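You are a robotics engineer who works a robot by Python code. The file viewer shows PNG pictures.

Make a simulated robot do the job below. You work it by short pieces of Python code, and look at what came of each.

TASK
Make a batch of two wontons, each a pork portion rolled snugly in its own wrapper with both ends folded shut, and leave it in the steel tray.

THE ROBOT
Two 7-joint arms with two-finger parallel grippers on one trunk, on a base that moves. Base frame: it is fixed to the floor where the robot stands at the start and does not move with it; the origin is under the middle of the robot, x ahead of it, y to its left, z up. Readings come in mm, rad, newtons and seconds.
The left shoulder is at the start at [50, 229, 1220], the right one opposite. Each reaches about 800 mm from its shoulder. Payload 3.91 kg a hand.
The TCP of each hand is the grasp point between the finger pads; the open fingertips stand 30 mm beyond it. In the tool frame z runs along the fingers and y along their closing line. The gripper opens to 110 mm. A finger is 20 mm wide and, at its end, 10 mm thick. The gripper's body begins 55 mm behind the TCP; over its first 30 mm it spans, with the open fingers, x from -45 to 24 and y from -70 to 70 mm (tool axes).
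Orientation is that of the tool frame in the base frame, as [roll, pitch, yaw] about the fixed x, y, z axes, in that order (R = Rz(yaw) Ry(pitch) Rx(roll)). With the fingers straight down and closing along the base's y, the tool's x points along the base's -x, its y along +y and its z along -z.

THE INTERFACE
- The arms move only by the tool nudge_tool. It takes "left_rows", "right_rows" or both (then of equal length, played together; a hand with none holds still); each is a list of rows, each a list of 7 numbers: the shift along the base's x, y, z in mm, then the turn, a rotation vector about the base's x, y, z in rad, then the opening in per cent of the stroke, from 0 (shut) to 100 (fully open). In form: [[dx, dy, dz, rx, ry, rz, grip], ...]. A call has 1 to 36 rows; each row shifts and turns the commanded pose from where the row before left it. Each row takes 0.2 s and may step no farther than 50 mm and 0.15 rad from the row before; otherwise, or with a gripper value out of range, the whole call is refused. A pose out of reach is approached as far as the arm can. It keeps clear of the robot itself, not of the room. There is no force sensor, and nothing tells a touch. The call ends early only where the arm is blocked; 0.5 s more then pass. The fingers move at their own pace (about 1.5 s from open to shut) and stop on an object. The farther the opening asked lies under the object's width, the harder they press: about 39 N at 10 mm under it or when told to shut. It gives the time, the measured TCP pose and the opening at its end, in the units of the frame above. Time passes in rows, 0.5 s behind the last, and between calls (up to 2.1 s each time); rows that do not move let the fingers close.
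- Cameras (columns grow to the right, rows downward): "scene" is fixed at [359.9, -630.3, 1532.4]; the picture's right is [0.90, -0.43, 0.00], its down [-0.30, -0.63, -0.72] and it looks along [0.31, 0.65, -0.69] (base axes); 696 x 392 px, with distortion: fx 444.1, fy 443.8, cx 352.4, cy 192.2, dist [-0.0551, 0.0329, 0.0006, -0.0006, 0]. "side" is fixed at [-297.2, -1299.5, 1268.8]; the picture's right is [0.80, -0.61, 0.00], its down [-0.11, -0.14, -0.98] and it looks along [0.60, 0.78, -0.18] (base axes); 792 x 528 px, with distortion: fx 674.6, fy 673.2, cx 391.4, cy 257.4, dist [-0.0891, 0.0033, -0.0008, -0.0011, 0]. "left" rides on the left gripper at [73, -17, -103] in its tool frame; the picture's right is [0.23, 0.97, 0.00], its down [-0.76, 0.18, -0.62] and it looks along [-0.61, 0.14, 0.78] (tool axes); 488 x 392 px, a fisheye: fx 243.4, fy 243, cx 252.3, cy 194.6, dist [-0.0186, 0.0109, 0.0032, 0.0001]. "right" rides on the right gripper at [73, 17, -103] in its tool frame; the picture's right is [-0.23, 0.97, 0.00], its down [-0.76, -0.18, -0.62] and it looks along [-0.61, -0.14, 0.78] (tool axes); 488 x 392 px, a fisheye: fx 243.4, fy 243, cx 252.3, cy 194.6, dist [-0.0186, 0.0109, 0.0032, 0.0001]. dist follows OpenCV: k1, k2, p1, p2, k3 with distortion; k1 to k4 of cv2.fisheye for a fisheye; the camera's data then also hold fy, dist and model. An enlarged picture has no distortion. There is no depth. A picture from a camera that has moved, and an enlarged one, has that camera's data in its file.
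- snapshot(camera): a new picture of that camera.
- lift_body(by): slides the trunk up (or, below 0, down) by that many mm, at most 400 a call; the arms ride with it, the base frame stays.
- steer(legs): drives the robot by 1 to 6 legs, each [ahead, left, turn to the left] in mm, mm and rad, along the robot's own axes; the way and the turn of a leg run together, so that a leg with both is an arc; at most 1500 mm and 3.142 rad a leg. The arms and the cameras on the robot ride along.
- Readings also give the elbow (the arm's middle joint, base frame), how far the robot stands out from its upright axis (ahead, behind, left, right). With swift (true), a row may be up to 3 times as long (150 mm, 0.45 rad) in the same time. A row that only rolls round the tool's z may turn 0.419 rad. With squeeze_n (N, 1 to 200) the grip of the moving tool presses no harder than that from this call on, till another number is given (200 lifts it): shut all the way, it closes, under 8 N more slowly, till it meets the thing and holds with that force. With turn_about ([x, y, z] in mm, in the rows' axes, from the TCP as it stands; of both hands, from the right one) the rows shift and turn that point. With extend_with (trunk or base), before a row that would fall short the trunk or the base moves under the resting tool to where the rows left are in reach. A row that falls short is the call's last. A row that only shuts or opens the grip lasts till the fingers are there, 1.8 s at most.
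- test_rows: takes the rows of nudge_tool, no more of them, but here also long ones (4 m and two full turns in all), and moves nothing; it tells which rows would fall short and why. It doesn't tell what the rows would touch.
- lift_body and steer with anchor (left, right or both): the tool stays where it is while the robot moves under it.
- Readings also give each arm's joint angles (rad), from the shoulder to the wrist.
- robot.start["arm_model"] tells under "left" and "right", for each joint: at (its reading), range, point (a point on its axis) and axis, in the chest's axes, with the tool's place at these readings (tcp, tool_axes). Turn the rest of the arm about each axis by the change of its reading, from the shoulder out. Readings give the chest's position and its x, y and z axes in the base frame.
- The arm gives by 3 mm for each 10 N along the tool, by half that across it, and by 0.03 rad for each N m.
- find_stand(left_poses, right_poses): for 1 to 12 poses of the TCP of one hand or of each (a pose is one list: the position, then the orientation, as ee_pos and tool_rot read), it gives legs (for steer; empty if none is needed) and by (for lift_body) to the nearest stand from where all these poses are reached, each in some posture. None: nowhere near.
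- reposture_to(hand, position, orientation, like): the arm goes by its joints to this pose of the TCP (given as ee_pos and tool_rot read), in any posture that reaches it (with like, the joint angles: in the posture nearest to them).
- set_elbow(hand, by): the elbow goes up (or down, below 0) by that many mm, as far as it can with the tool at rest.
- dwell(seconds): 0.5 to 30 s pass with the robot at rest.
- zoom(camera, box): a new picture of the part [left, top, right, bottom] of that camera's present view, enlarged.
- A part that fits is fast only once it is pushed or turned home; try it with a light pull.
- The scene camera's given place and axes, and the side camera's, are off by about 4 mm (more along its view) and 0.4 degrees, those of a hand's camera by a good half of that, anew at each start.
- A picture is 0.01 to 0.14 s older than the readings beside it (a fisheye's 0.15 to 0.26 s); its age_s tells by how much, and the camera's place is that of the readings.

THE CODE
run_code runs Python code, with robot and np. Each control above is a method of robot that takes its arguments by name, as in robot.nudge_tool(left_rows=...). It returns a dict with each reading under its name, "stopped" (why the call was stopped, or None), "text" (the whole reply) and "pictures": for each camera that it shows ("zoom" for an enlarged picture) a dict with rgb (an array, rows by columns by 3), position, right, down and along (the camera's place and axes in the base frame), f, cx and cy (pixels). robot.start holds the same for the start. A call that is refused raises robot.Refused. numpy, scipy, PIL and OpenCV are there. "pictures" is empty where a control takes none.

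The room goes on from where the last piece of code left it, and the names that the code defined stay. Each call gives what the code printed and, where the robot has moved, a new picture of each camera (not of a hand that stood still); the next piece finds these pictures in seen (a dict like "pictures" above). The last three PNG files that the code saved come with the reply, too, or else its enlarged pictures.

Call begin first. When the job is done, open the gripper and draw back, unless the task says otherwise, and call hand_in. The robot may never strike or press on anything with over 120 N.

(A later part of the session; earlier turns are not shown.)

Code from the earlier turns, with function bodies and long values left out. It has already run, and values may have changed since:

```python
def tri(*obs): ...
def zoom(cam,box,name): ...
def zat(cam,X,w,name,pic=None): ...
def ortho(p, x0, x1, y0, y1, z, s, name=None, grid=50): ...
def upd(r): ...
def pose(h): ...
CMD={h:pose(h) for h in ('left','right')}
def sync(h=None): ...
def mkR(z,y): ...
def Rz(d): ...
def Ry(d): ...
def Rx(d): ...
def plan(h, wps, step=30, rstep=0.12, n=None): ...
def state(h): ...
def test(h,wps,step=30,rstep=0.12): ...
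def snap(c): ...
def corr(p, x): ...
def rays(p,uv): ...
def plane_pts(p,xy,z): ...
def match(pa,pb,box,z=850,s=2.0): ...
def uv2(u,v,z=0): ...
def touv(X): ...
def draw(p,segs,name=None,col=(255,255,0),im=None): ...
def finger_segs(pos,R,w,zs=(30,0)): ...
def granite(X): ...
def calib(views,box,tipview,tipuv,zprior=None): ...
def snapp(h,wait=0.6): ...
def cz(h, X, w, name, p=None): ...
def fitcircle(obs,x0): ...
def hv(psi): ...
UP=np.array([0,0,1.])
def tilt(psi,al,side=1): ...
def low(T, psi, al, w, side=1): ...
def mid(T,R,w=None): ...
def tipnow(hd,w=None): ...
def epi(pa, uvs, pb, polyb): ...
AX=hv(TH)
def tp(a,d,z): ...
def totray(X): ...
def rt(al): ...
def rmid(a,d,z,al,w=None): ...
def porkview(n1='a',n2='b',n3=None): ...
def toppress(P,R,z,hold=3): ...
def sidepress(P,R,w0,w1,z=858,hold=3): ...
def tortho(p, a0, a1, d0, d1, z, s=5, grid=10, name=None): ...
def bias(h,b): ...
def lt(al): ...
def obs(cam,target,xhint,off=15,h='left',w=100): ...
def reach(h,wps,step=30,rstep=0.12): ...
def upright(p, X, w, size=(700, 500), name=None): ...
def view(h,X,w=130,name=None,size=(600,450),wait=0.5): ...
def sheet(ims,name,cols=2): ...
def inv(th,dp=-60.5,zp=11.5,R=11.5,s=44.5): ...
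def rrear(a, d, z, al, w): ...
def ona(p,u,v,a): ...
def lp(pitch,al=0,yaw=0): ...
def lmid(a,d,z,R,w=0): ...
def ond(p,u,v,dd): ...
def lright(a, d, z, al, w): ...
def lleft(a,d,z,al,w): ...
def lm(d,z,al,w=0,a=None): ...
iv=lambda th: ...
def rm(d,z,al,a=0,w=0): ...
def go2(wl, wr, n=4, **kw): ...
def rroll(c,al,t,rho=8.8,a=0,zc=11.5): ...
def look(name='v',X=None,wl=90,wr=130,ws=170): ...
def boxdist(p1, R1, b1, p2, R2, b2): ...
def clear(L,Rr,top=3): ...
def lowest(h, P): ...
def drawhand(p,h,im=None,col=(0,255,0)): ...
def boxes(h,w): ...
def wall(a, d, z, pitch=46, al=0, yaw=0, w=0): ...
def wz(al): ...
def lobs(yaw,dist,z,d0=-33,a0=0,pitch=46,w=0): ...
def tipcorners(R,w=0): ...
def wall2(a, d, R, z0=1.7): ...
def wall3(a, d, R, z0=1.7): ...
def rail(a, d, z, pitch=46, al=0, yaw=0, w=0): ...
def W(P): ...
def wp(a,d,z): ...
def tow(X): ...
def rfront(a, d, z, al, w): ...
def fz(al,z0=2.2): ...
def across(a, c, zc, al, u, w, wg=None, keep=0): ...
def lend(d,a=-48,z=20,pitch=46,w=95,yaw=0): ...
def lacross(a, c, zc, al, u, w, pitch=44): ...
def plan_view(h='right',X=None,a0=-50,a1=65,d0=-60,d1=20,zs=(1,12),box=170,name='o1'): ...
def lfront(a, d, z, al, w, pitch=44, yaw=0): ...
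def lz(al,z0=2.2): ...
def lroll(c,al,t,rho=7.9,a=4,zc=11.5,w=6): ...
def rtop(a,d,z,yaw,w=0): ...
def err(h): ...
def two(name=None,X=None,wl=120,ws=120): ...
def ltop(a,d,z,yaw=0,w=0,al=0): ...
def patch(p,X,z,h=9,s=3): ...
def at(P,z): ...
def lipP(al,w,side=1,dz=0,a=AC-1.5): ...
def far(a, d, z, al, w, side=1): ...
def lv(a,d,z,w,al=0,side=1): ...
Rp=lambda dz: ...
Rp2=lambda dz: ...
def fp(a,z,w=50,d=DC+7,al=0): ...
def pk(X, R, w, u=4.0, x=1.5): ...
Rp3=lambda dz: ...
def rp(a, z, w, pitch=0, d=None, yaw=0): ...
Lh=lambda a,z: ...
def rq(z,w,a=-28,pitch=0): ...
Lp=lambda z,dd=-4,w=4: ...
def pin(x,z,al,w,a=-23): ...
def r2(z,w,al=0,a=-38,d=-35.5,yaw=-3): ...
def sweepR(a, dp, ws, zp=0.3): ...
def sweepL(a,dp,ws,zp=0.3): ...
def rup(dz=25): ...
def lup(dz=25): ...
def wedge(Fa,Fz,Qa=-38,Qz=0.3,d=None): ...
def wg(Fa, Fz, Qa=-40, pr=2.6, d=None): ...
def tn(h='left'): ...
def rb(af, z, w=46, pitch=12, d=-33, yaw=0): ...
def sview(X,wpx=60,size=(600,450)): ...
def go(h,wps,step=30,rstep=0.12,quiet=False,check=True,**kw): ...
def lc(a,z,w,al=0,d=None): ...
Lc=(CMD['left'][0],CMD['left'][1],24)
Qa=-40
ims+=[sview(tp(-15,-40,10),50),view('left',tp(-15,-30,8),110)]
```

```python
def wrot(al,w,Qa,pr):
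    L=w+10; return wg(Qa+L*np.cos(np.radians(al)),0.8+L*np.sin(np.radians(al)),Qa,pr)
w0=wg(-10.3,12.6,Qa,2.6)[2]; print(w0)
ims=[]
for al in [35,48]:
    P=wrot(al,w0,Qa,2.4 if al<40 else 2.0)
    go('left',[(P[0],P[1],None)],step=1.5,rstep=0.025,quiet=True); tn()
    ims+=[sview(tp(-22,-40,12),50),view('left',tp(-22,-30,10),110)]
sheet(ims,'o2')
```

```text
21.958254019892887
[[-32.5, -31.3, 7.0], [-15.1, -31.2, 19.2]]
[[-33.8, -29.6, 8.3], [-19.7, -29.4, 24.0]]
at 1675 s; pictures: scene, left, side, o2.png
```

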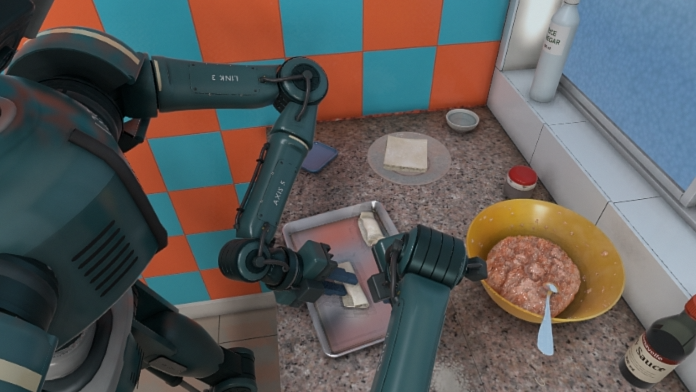

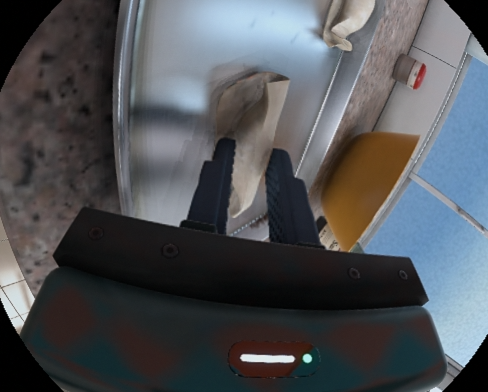

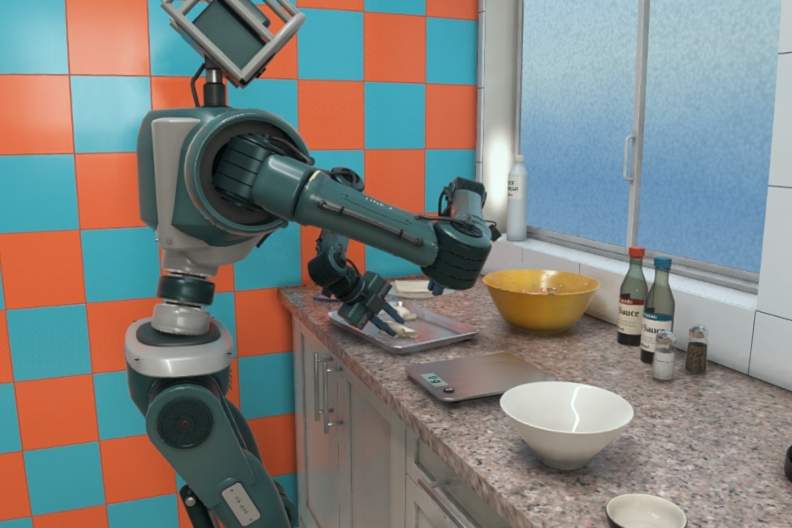

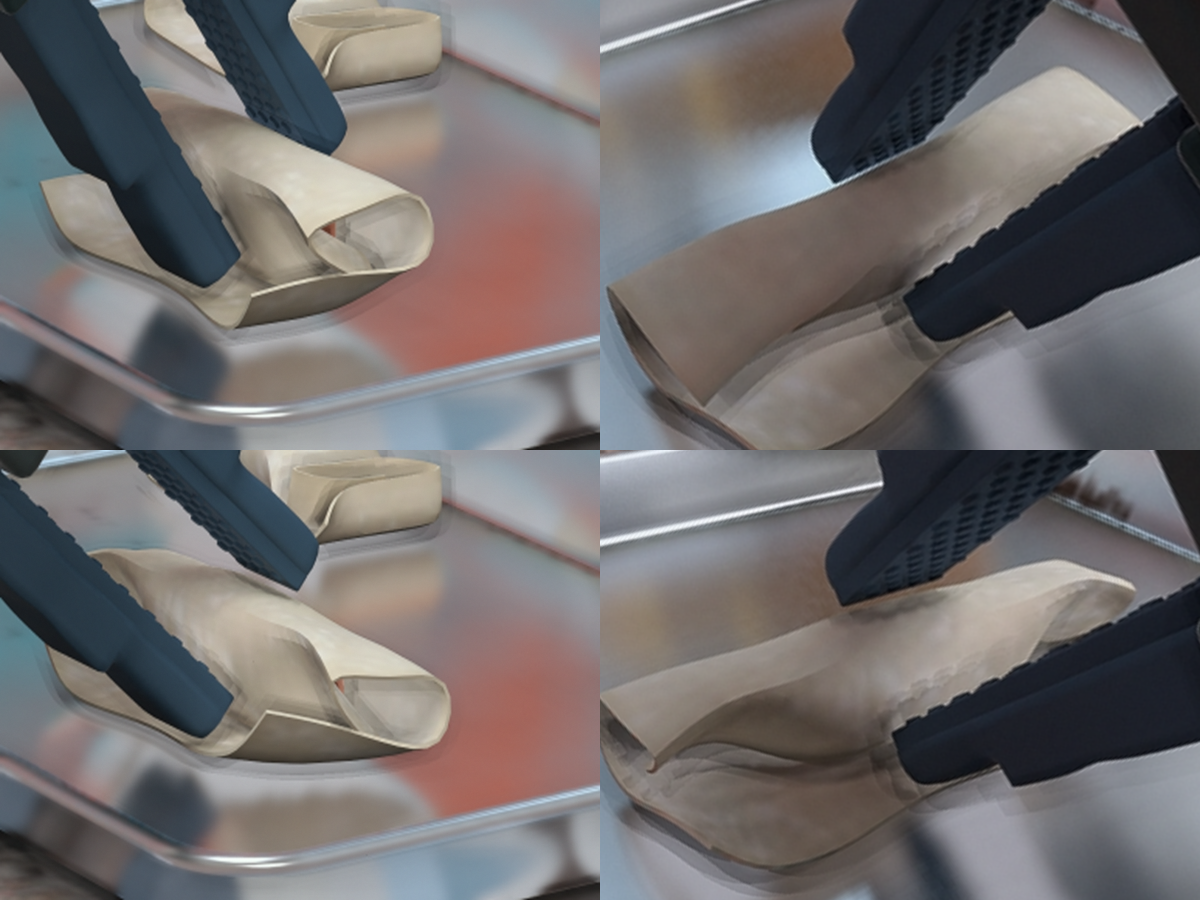

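```python
go('left',[(CMD['left'][0]+[-5,0,5],CMD['left'][1],None)],step=1.5,quiet=True)
lup(16)
go('left',[wg(14,1.2,-42,pr=-30)],step=8,rstep=0.1,quiet=True); upd(robot.dwell(seconds=0.5))
ims=[sview(tp(-15,-40,10),60),view('left',tp(-10,-30,8),110)]
sheet(ims,'o2')
z=plan_view('left',a0=-55,a1=25,d0=-90,d1=30,zs=(1,10),box=220,name='o1')
```

```text
cam [-27.  44. 161.]
at 1681 s; pictures: scene, left, side, o2.png, o1.png
```

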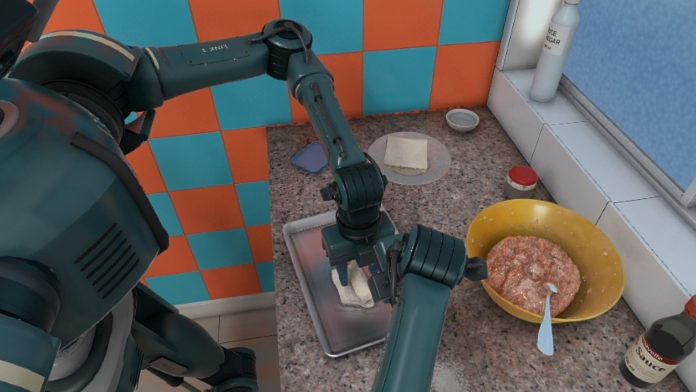

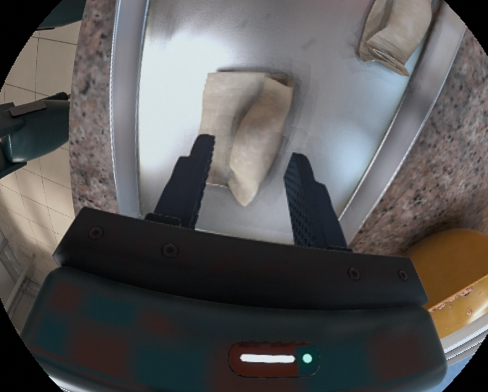

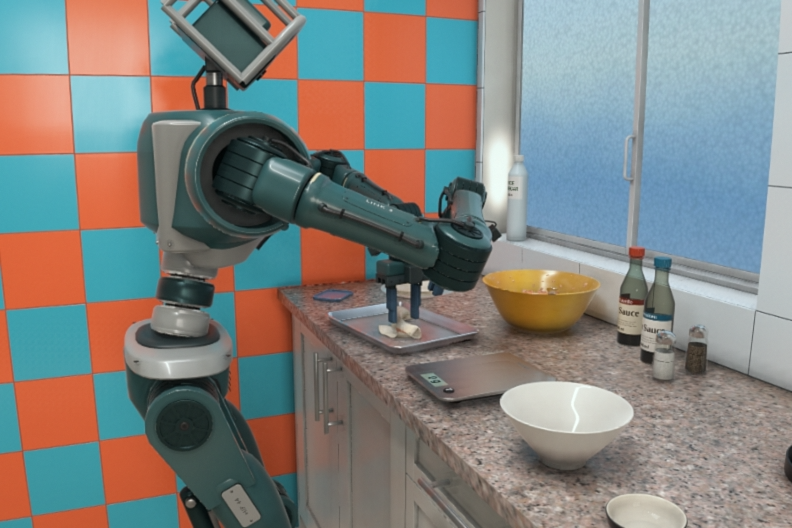

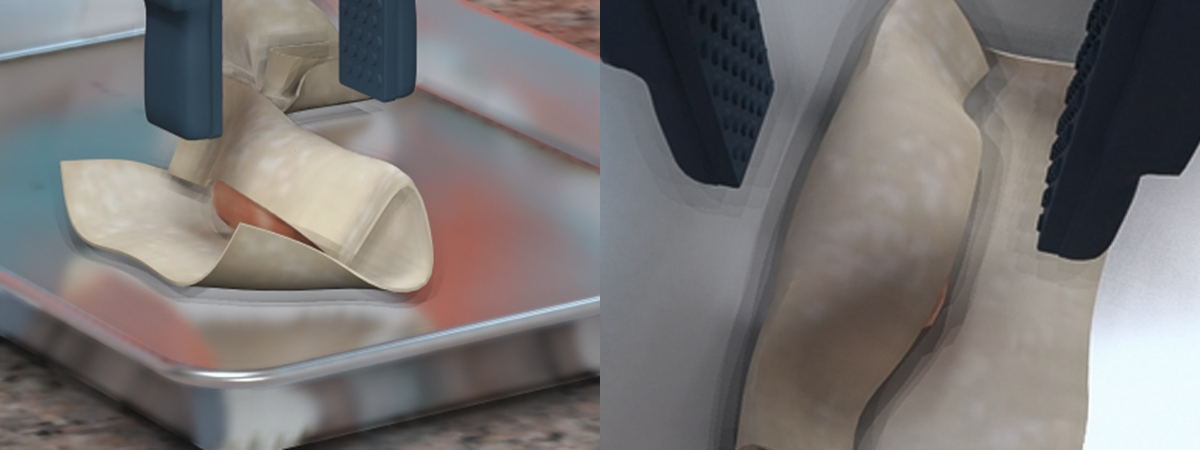

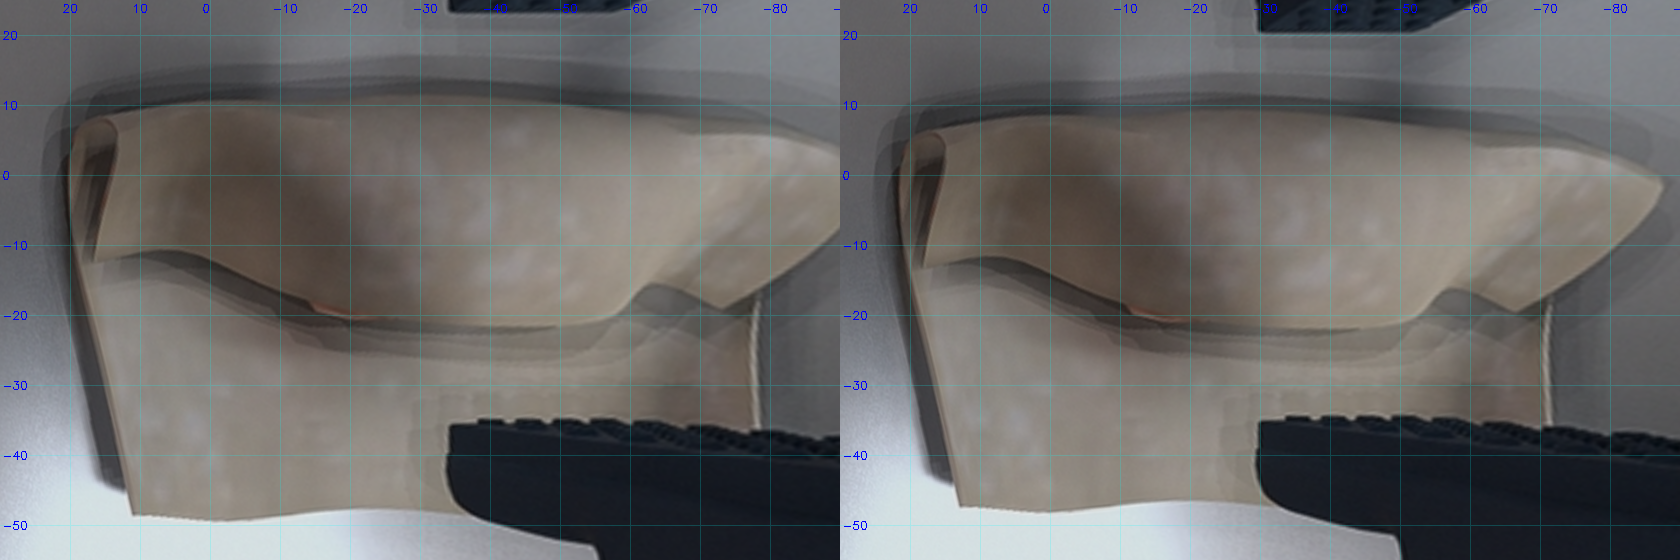

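```python
Qa=-47.5; DC=-33
go('left',[wg(15,1.2,Qa,pr=-30)],quiet=True); upd(robot.dwell(seconds=0.5))
go('left',[wg(15,1.2,Qa,pr=-4)],step=6,quiet=True)
go('left',[wg(15,1.2,Qa,pr=2.6)],step=2,quiet=True); tn()
go('left',[wg(11.5,1.2,Qa,2.6),wg(8,1.4,Qa,2.6),wg(4.4,5.2,Qa,2.6),wg(0.2,9.5,Qa,2.6)],step=1.5,rstep=0.02,quiet=True); tn()
ims=[sview(tp(-16,-40,10),55),view('left',tp(-16,-30,8),110)]
go('left',[wg(-4.6,12.8,Qa,2.6),wg(-10,15.6,Qa,2.6)],step=1.5,rstep=0.02,quiet=True); tn()
ims+=[sview(tp(-16,-40,10),55),view('left',tp(-16,-30,8),110)]
sheet(ims,'o2')
```

```text
[[-38.3, -29.6, 1.1], [14.4, -29.4, 1.3]]
[[-37.7, -28.8, 2.1], [-0.4, -28.9, 8.6]]
[[-38.0, -29.2, 4.4], [-10.2, -29.0, 15.4]]
at 1692 s; pictures: scene, left, side, o2.png
```

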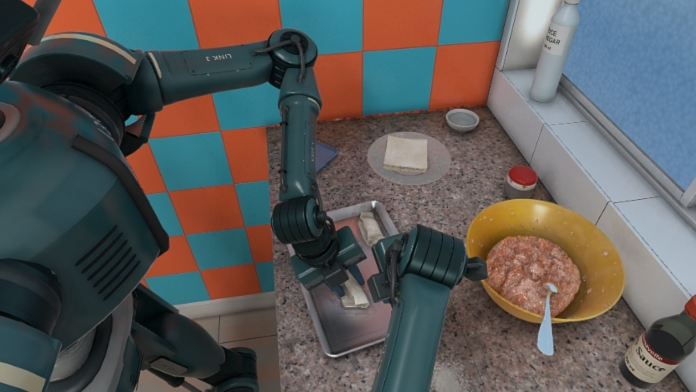

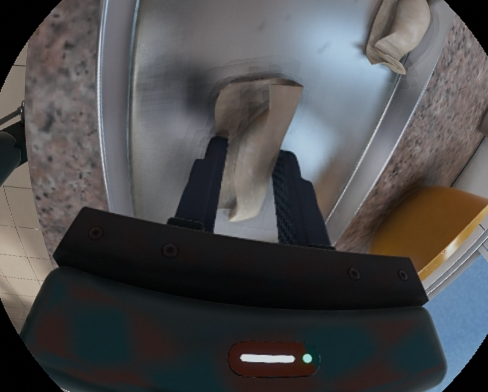

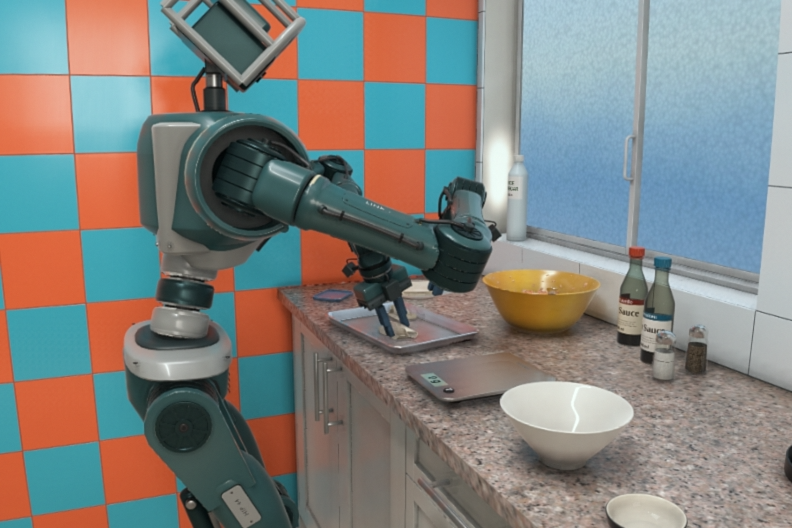

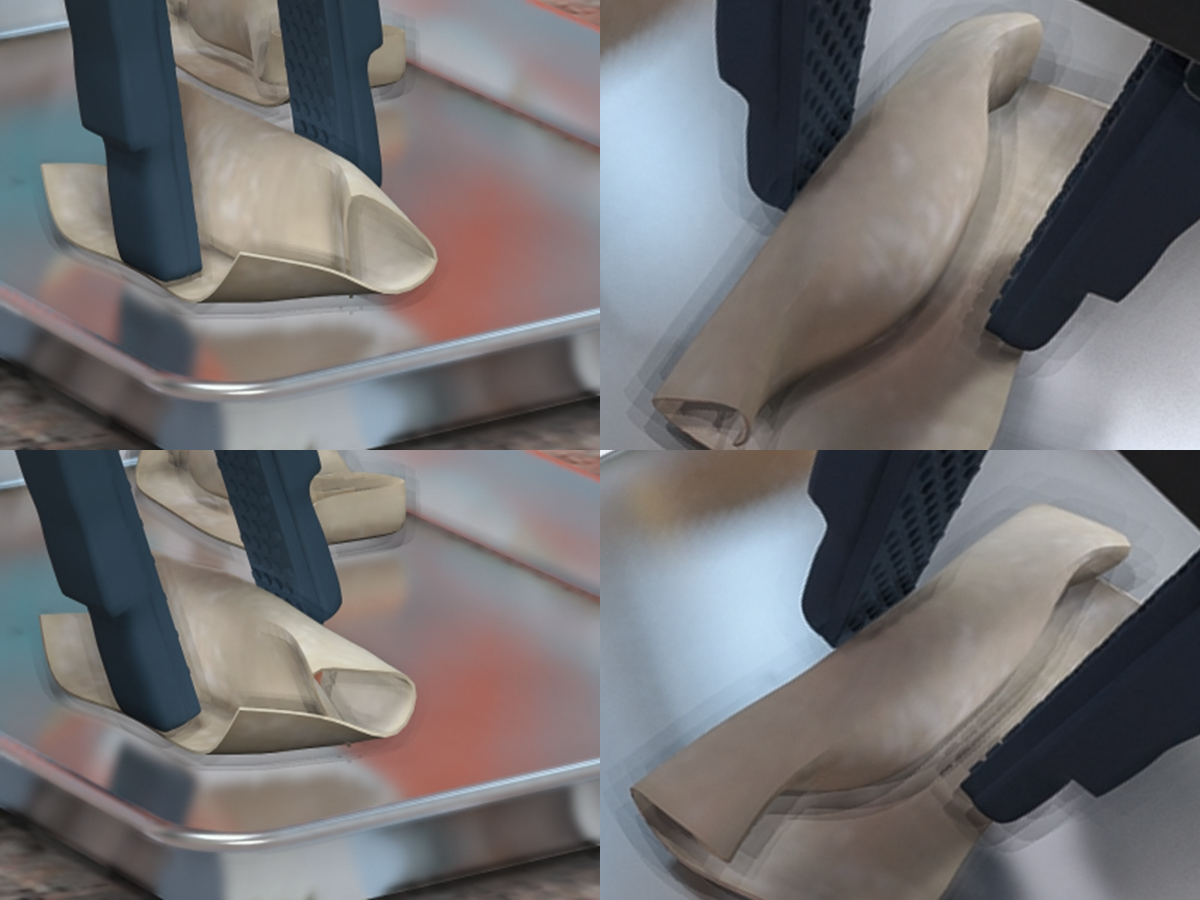

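```python
ims=[]
for F in [(-14.6,17.0),(-19,17.6)]:
    go('left',[wg(*F,Qa,2.6)],step=1.5,rstep=0.02,quiet=True); tn()
    ims+=[sview(tp(-24,-40,10),50),view('left',tp(-24,-30,8),110)]
sheet(ims,'o2')
z=plan_view('left',a0=-60,a1=10,d0=-90,d1=30,zs=(1,12),box=220,name='o1')
Lc=(CMD['left'][0],CMD['left'][1],24)
for pit in [16,22,27]:
    for a in [-12,-24,-34]: print(pit,a,clear(Lc,rp(a,5,52,pit,-30),1))
```

```text
[[-37.7, -29.1, 5.0], [-13.9, -29.0, 16.7]]
[[-40.2, -28.0, 4.4], [-20.4, -28.0, 16.0]]
cam [-109.   45.  116.]
16 -12 [(-1.0, 'body', 'box')]
16 -24 [(-12.5, 'body', 'box')]
16 -34 [(-22.1, 'body', 'box')]
22 -12 [(8.7, 'body', 'box')]
22 -24 [(-2.4, 'body', 'box')]
22 -34 [(-11.7, 'body', 'box')]
27 -12 [(12.0, 'fA', 'fA')]
27 -24 [(5.6, 'body', 'box')]
27 -34 [(-3.3, 'body', 'box')]
at 1696 s; pictures: scene, left, side, o2.png, o1.png
```

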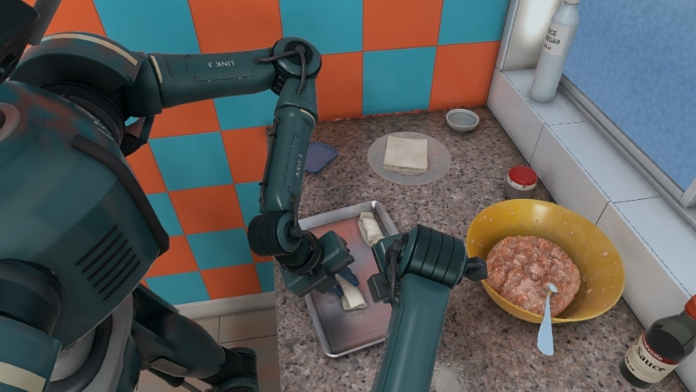

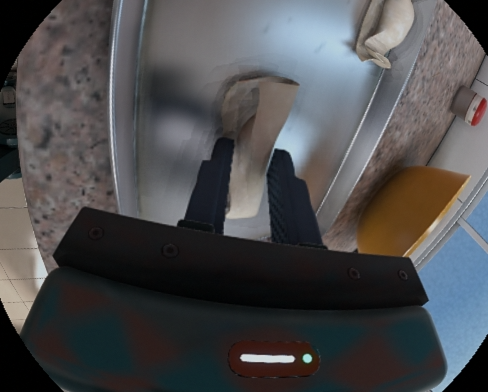

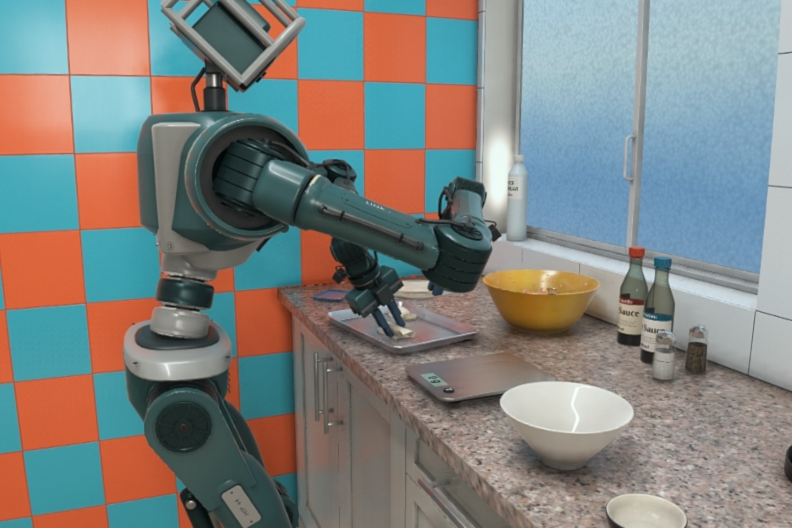

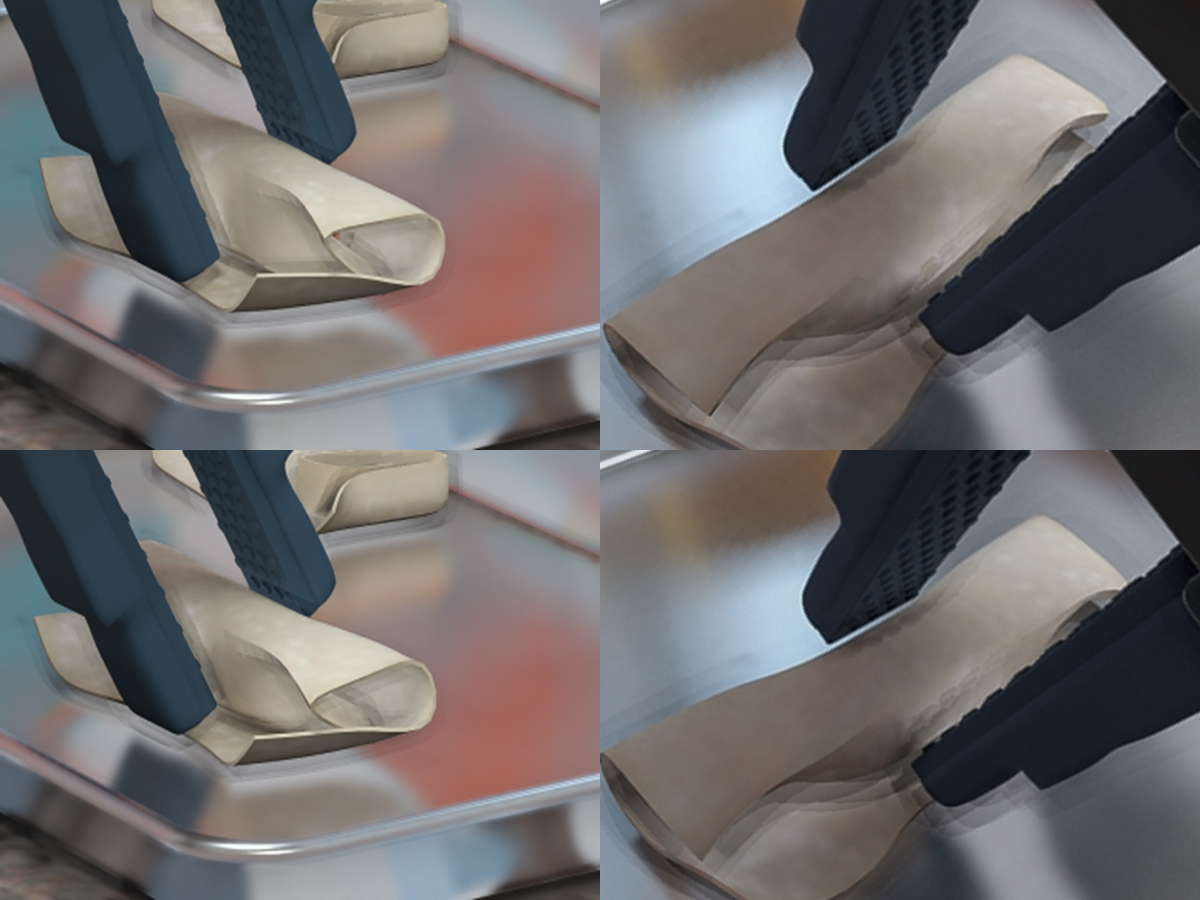

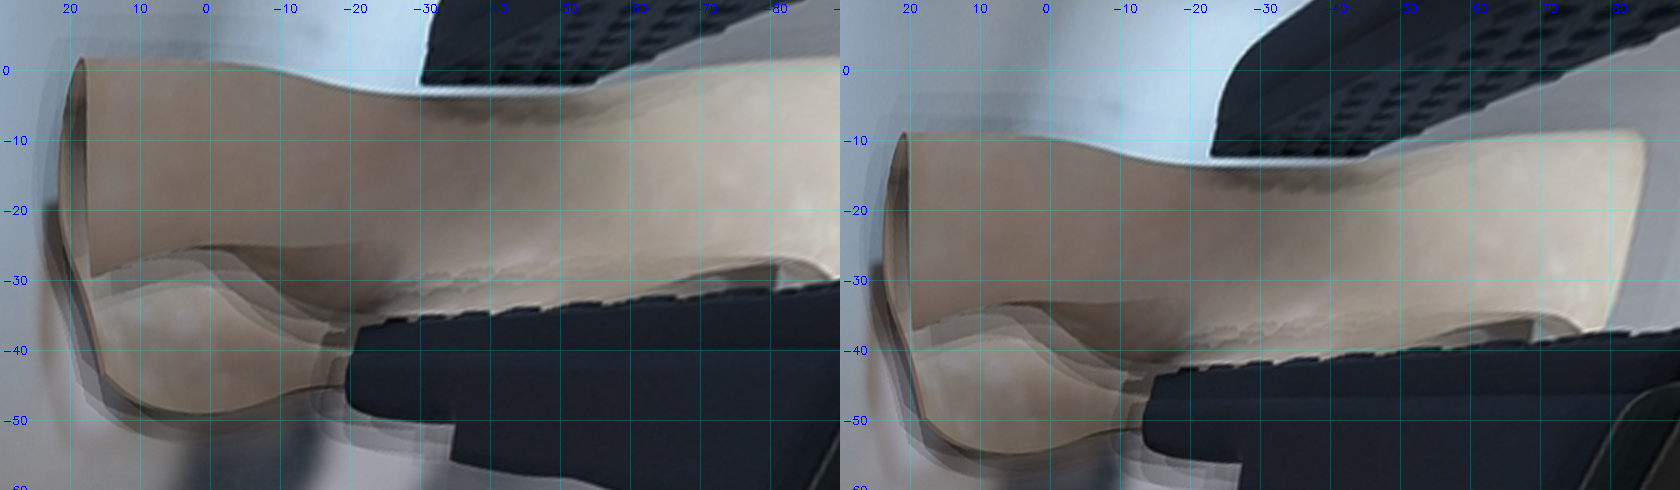

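```python
D2=-30
go('right',[rmid(10,-100,90,15,54),rp(12,60,54,20,D2)],quiet=True)
go('right',[rp(-8,34,54,27,D2)],step=8,quiet=True)
go('right',[rp(-17,22,54,27,D2),rp(-21,13,54,27,D2)],step=2.5,quiet=True); tn('right')
ims=[sview(tp(-24,-40,10),55),view('left',tp(-24,-30,8),120)]
go('right',[rp(-22,5.6,54,27,D2)],step=1.5,quiet=True); tn('right')
ims+=[sview(tp(-24,-40,10),55),view('left',tp(-24,-30,8),120)]
sheet(ims,'o2')
```

```text
[[-20.8, -2.3, 14.1], [-21.2, -56.5, 13.9]]
[[-22.7, -1.7, 6.6], [-23.0, -55.9, 6.4]]
at 1703 s; pictures: scene, right, side, o2.png
```

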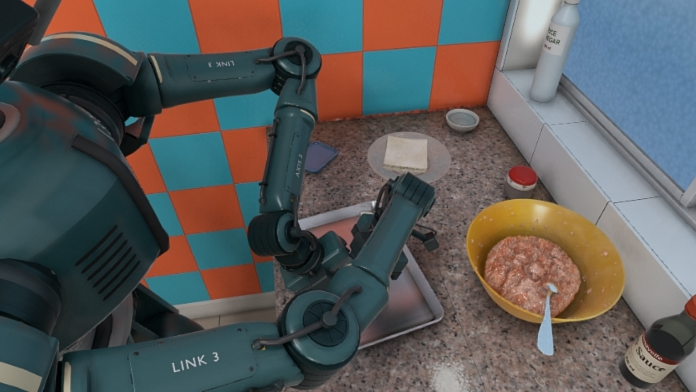

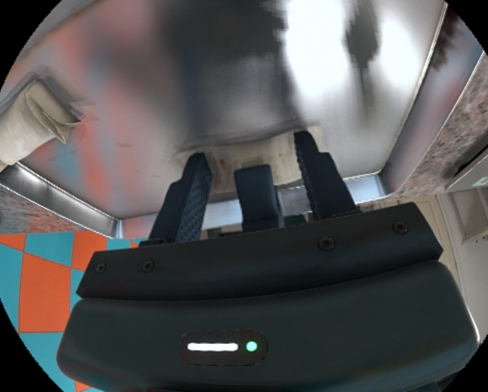

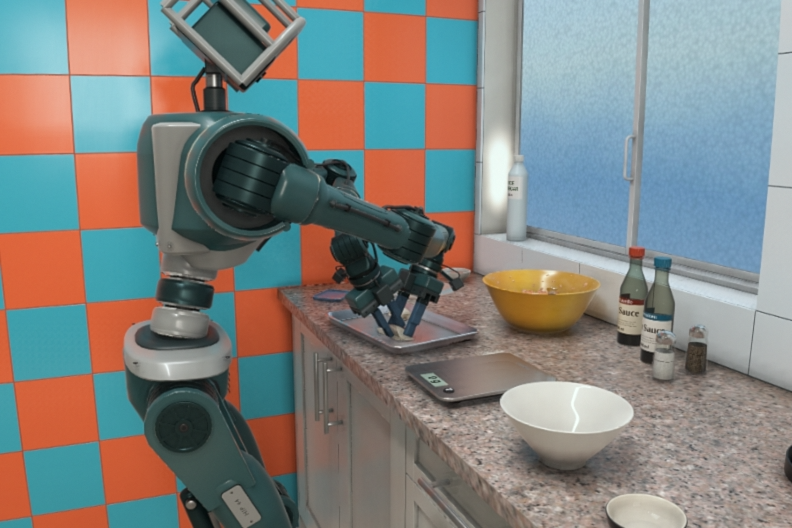

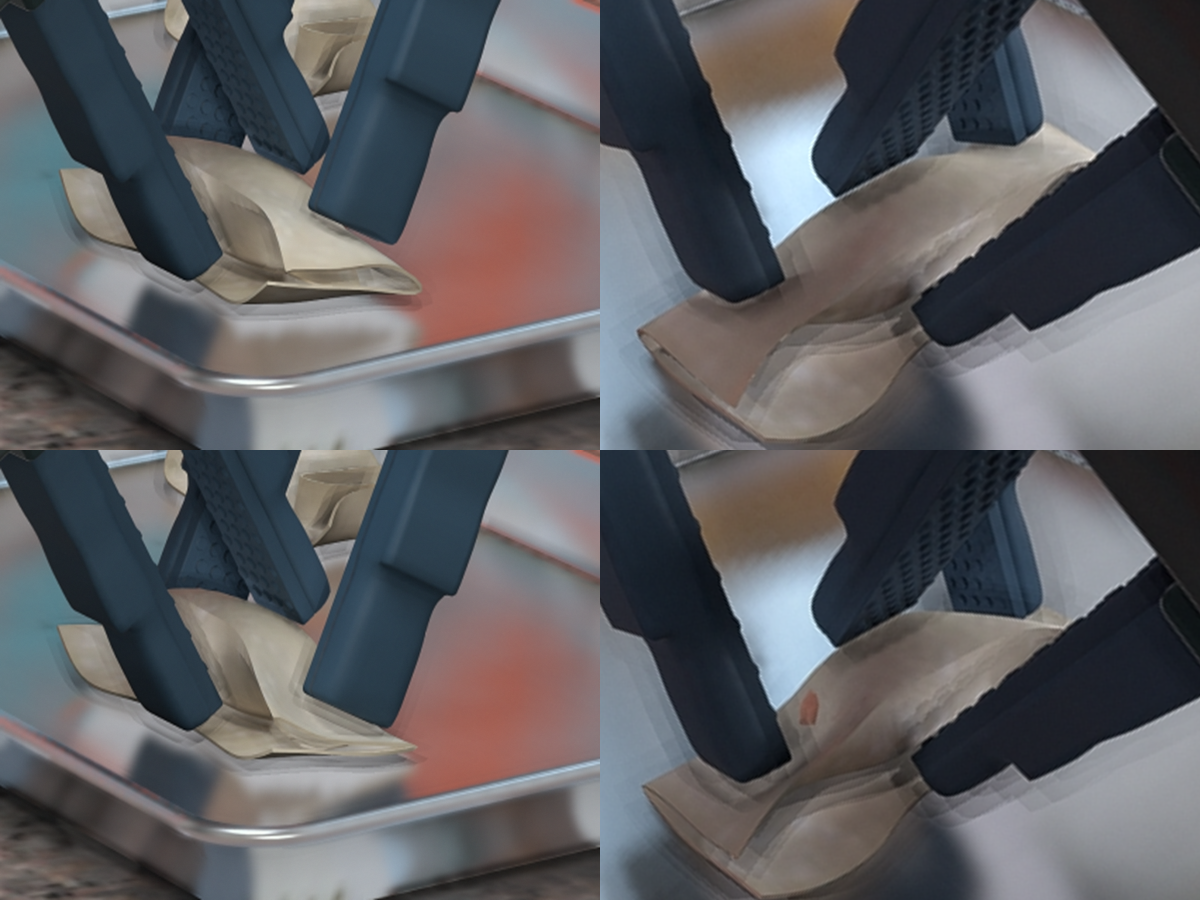

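```python
go('right',[rp(-22,12,54,27,D2)],step=2,quiet=True)
ims=[view('left',tp(-24,-30,8),120)]
go('right',[rp(-22,12,68,27,-29)],step=2,quiet=True); upd(robot.dwell(seconds=0.5))
go('right',[rp(-22,5.4,68,27,-29)],step=1.5,quiet=True); tn('right')
ims+=[view('left',tp(-24,-30,8),120),sview(tp(-24,-40,10),55),view('right',tp(-24,-30,8),120)]
sheet(ims,'o2')
```

```text
[[-22.3, 8.1, 6.0], [-22.8, -59.8, 6.0]]
at 1709 s; pictures: scene, right, side, o2.png
```

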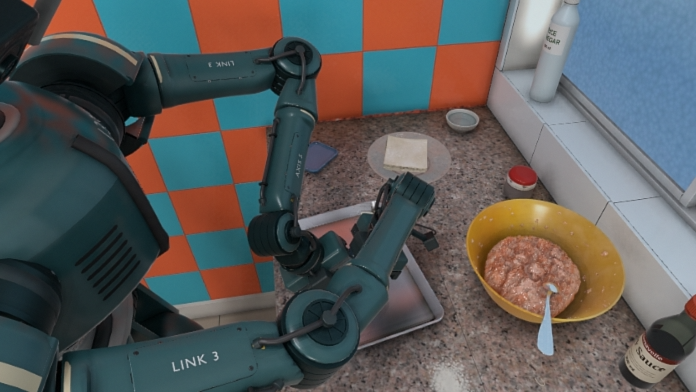

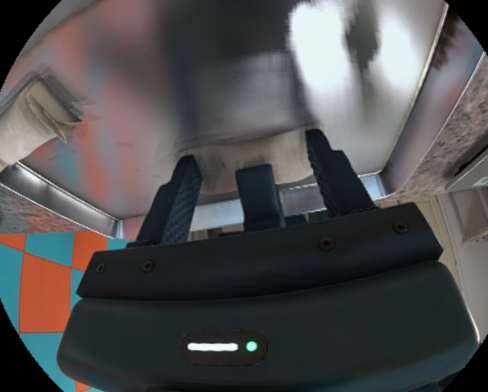

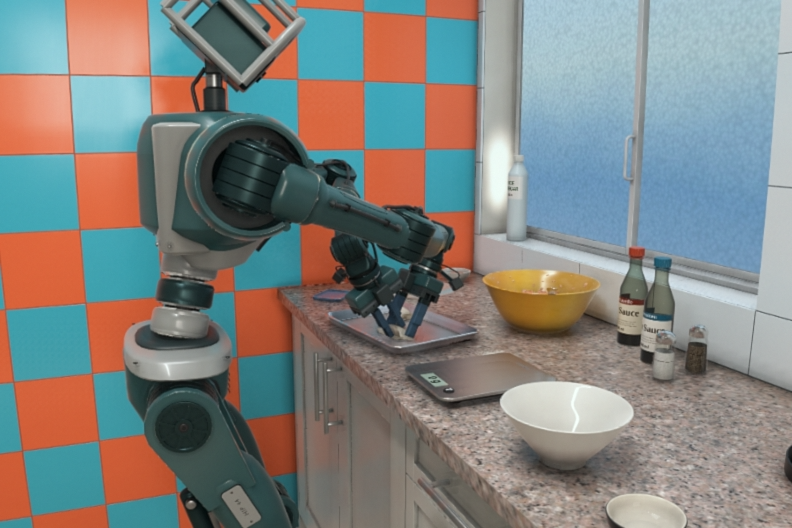

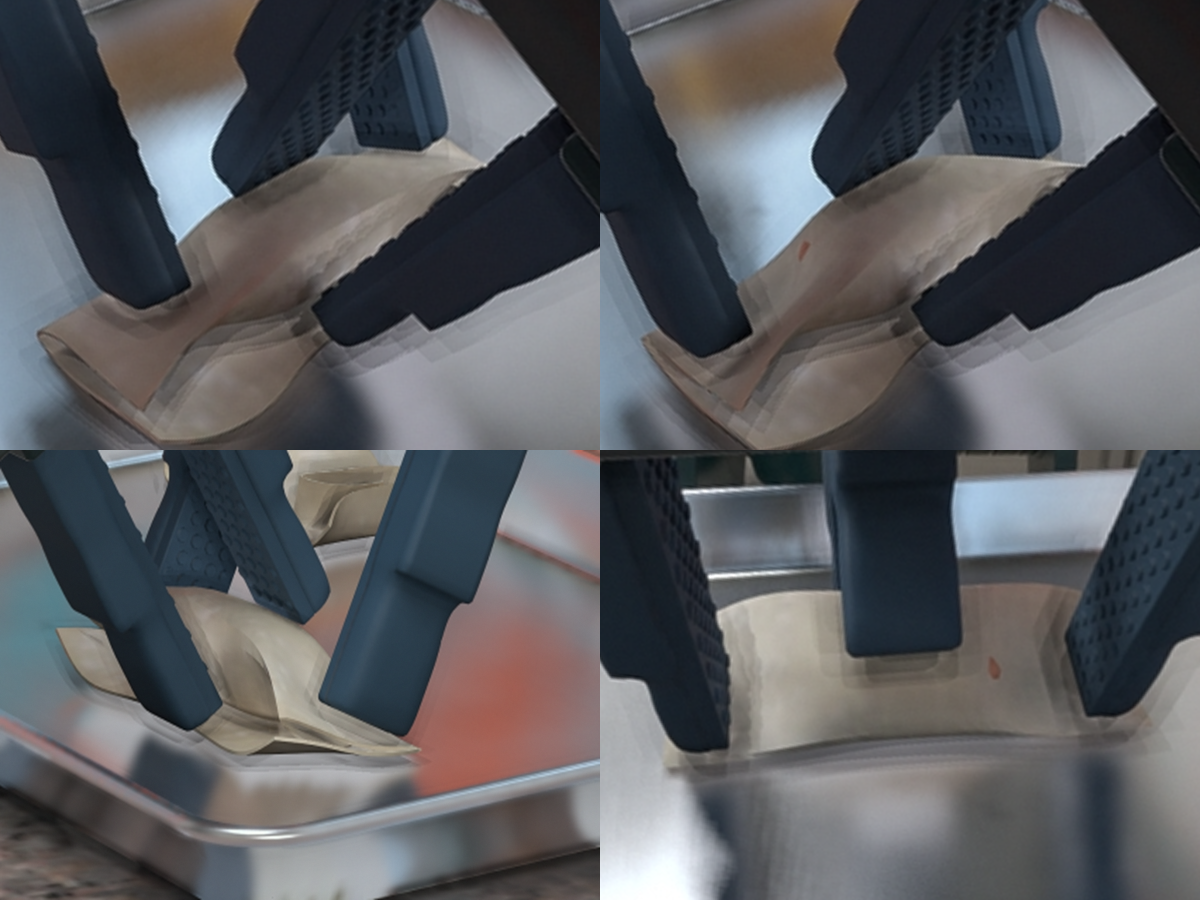

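```python
go('left',[wedge(-20.5,16.5,-51.5,2.8),wedge(-21.5,16.5,-56.5,2.8),wedge(-22.5,16.5,-61.5,2.8)],step=1.5,rstep=0.03,quiet=True,check=False) if min(clear(wedge(-22.5,16.5,-61.5,2.8),(CMD['right'][0],CMD['right'][1],68),1))[0]>2 else print('too close',clear(wedge(-22.5,16.5,-61.5,2.8),(CMD['right'][0],CMD['right'][1],68),1))
tn()
ims=[view('left',tp(-28,-30,8),120),sview(tp(-28,-40,10),55)]
sheet(ims,'o2')
```

```text
too close [(-2.7, 'body', 'box')]
[[-40.4, -28.2, 4.3], [-20.7, -28.2, 15.9]]
at 1709 s; pictures: scene, side, o2.png
```

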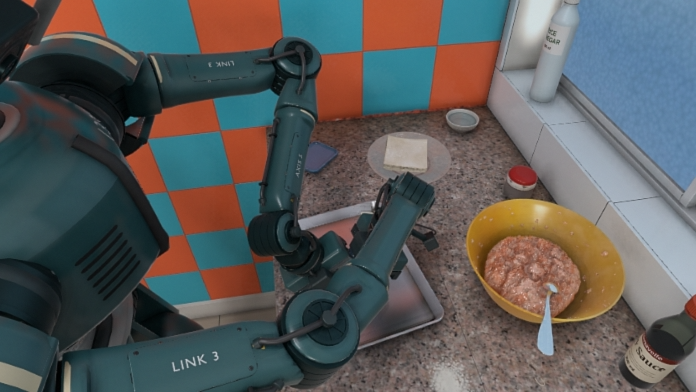

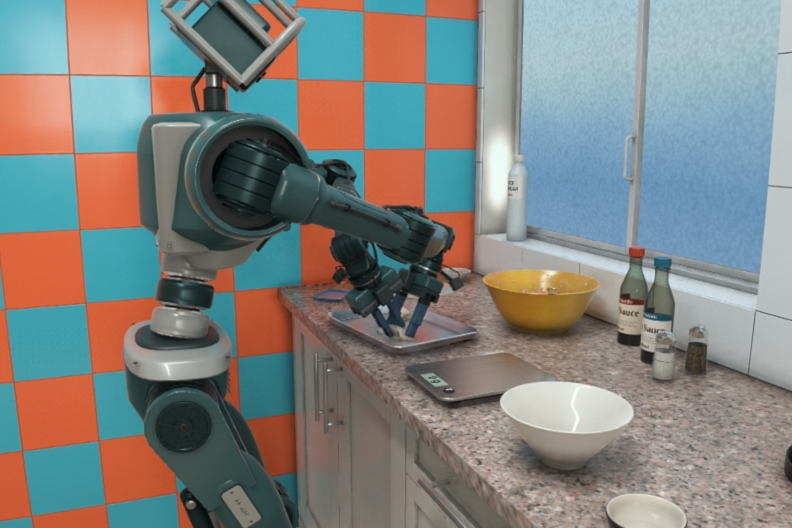

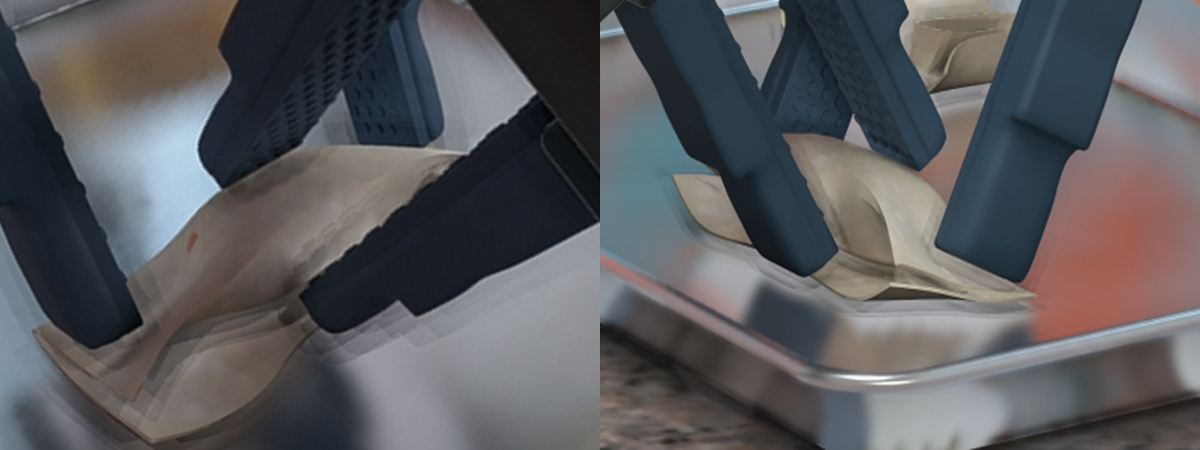

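```python
p0=CMD['left'][0].copy(); R0=CMD['left'][1]
go('left',[(p0+3.5*UP-1*AX,R0,None),(p0+5.5*UP-7*AX,R0,None)],step=1.5,quiet=True); tn()
ims=[view('left',tp(-28,-30,8),120),sview(tp(-28,-40,10),55)]
go('left',[(p0+14*UP-13*AX,R0,None),(p0+30*UP-40*AX,R0,None)],step=3,quiet=True); tn()
ims+=[view('left',tp(-28,-30,8),120),sview(tp(-28,-40,10),55)]
sheet(ims,'o2')
```

```text
[[-46.4, -27.2, 6.4], [-26.0, -27.2, 18.3]]
[[-78.5, -28.4, 32.4], [-58.1, -28.4, 44.3]]
at 1715 s; pictures: scene, left, side, o2.png
```

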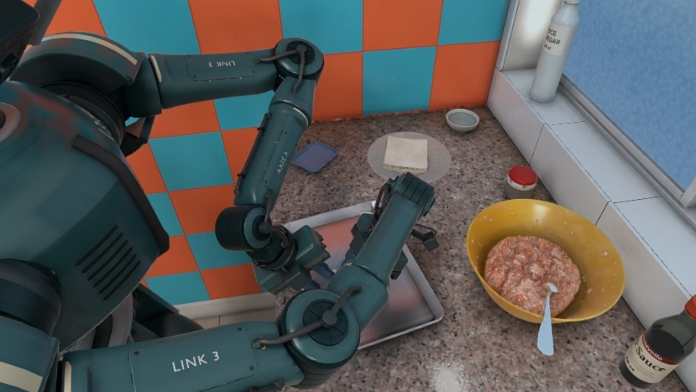

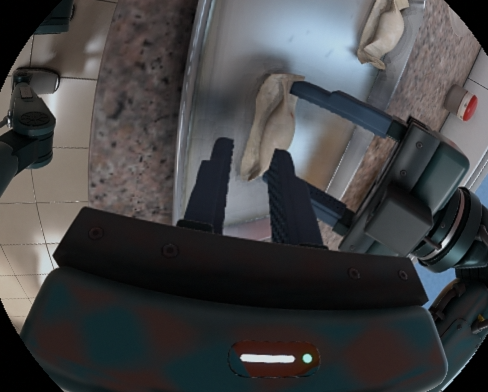

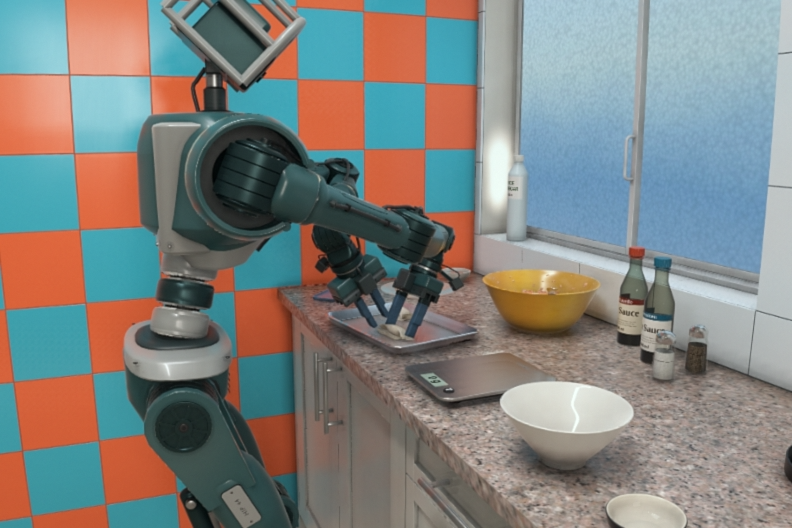

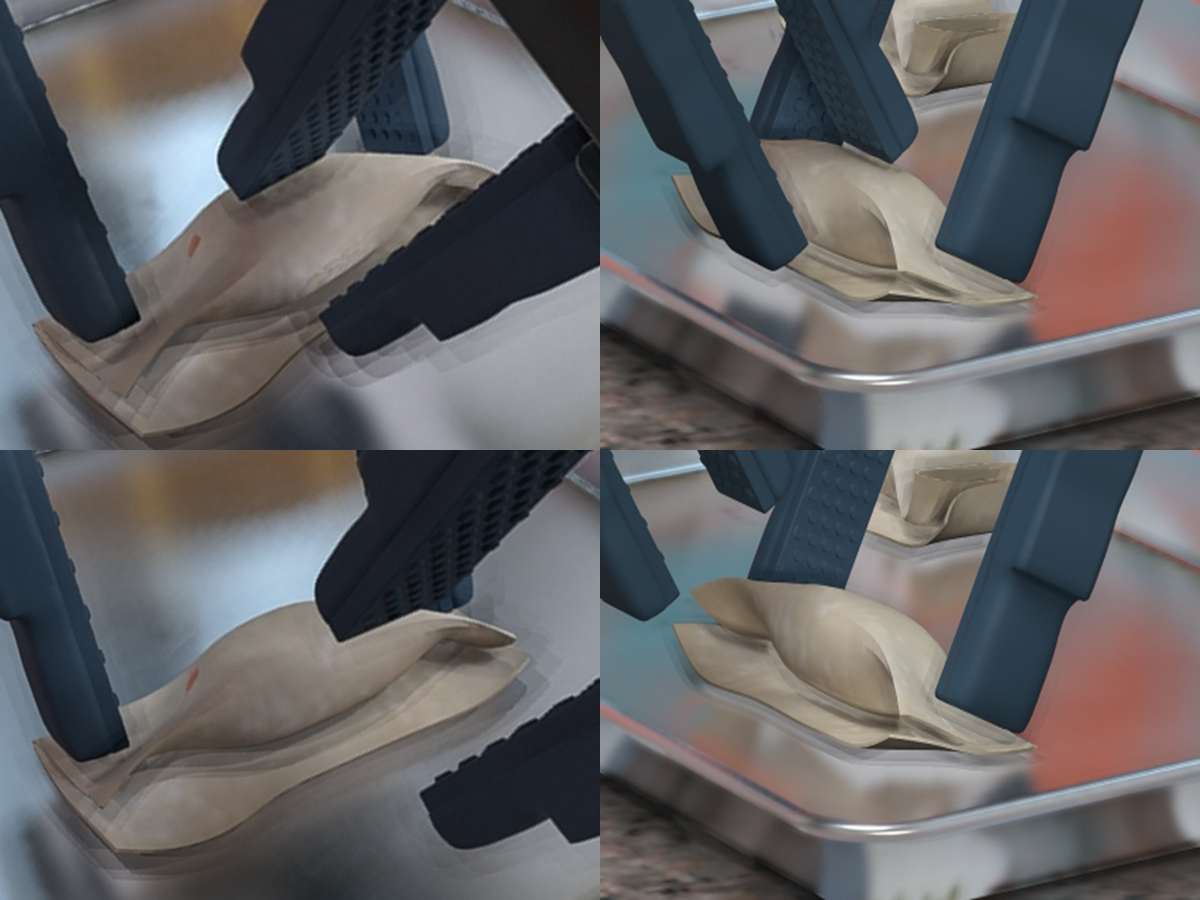

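```python
go('left',[(CMD['left'][0]+25*UP-45*AX,CMD['left'][1],60)],quiet=True)
LOBS=rail(-100,-30,45,50,0,0,100)
print(clear(LOBS,rp(-24,3,68,0,-29),1))
go('left',[LOBS],rstep=0.1,quiet=True)
def rc(ab,z,w,pitch,d=-29,yaw=0):
    # right hand: far lower corner of its tips at (ab,z)
    s,c=np.sin(np.radians(pitch)),np.cos(np.radians(pitch)); return rp(ab-9.5*c,z+9.5*s,w,pitch,d,yaw)
go('right',[rc(-13.6,1.1,None,18),rc(-13.6,1.1,None,9),rc(-13.6,0.8,None,0)],step=1.5,rstep=0.04,quiet=True); tn('right')
ims=[view('left',tp(-28,-30,8),120),sview(tp(-28,-40,10),55),view('right',tp(-28,-30,8),120)]
sheet(ims,'o2')
z=plan_view('right',a0=-55,a1=5,d0=-90,d1=30,zs=(1,12),box=220,name='o1')
```

```text
[(32.5, 'fA', 'box')]
[[-21.8, 6.8, 3.3], [-21.9, -61.1, 3.1]]
cam [ 49. -47. 134.]
at 1724 s; pictures: scene, right, left, side, o2.png, o1.png
```

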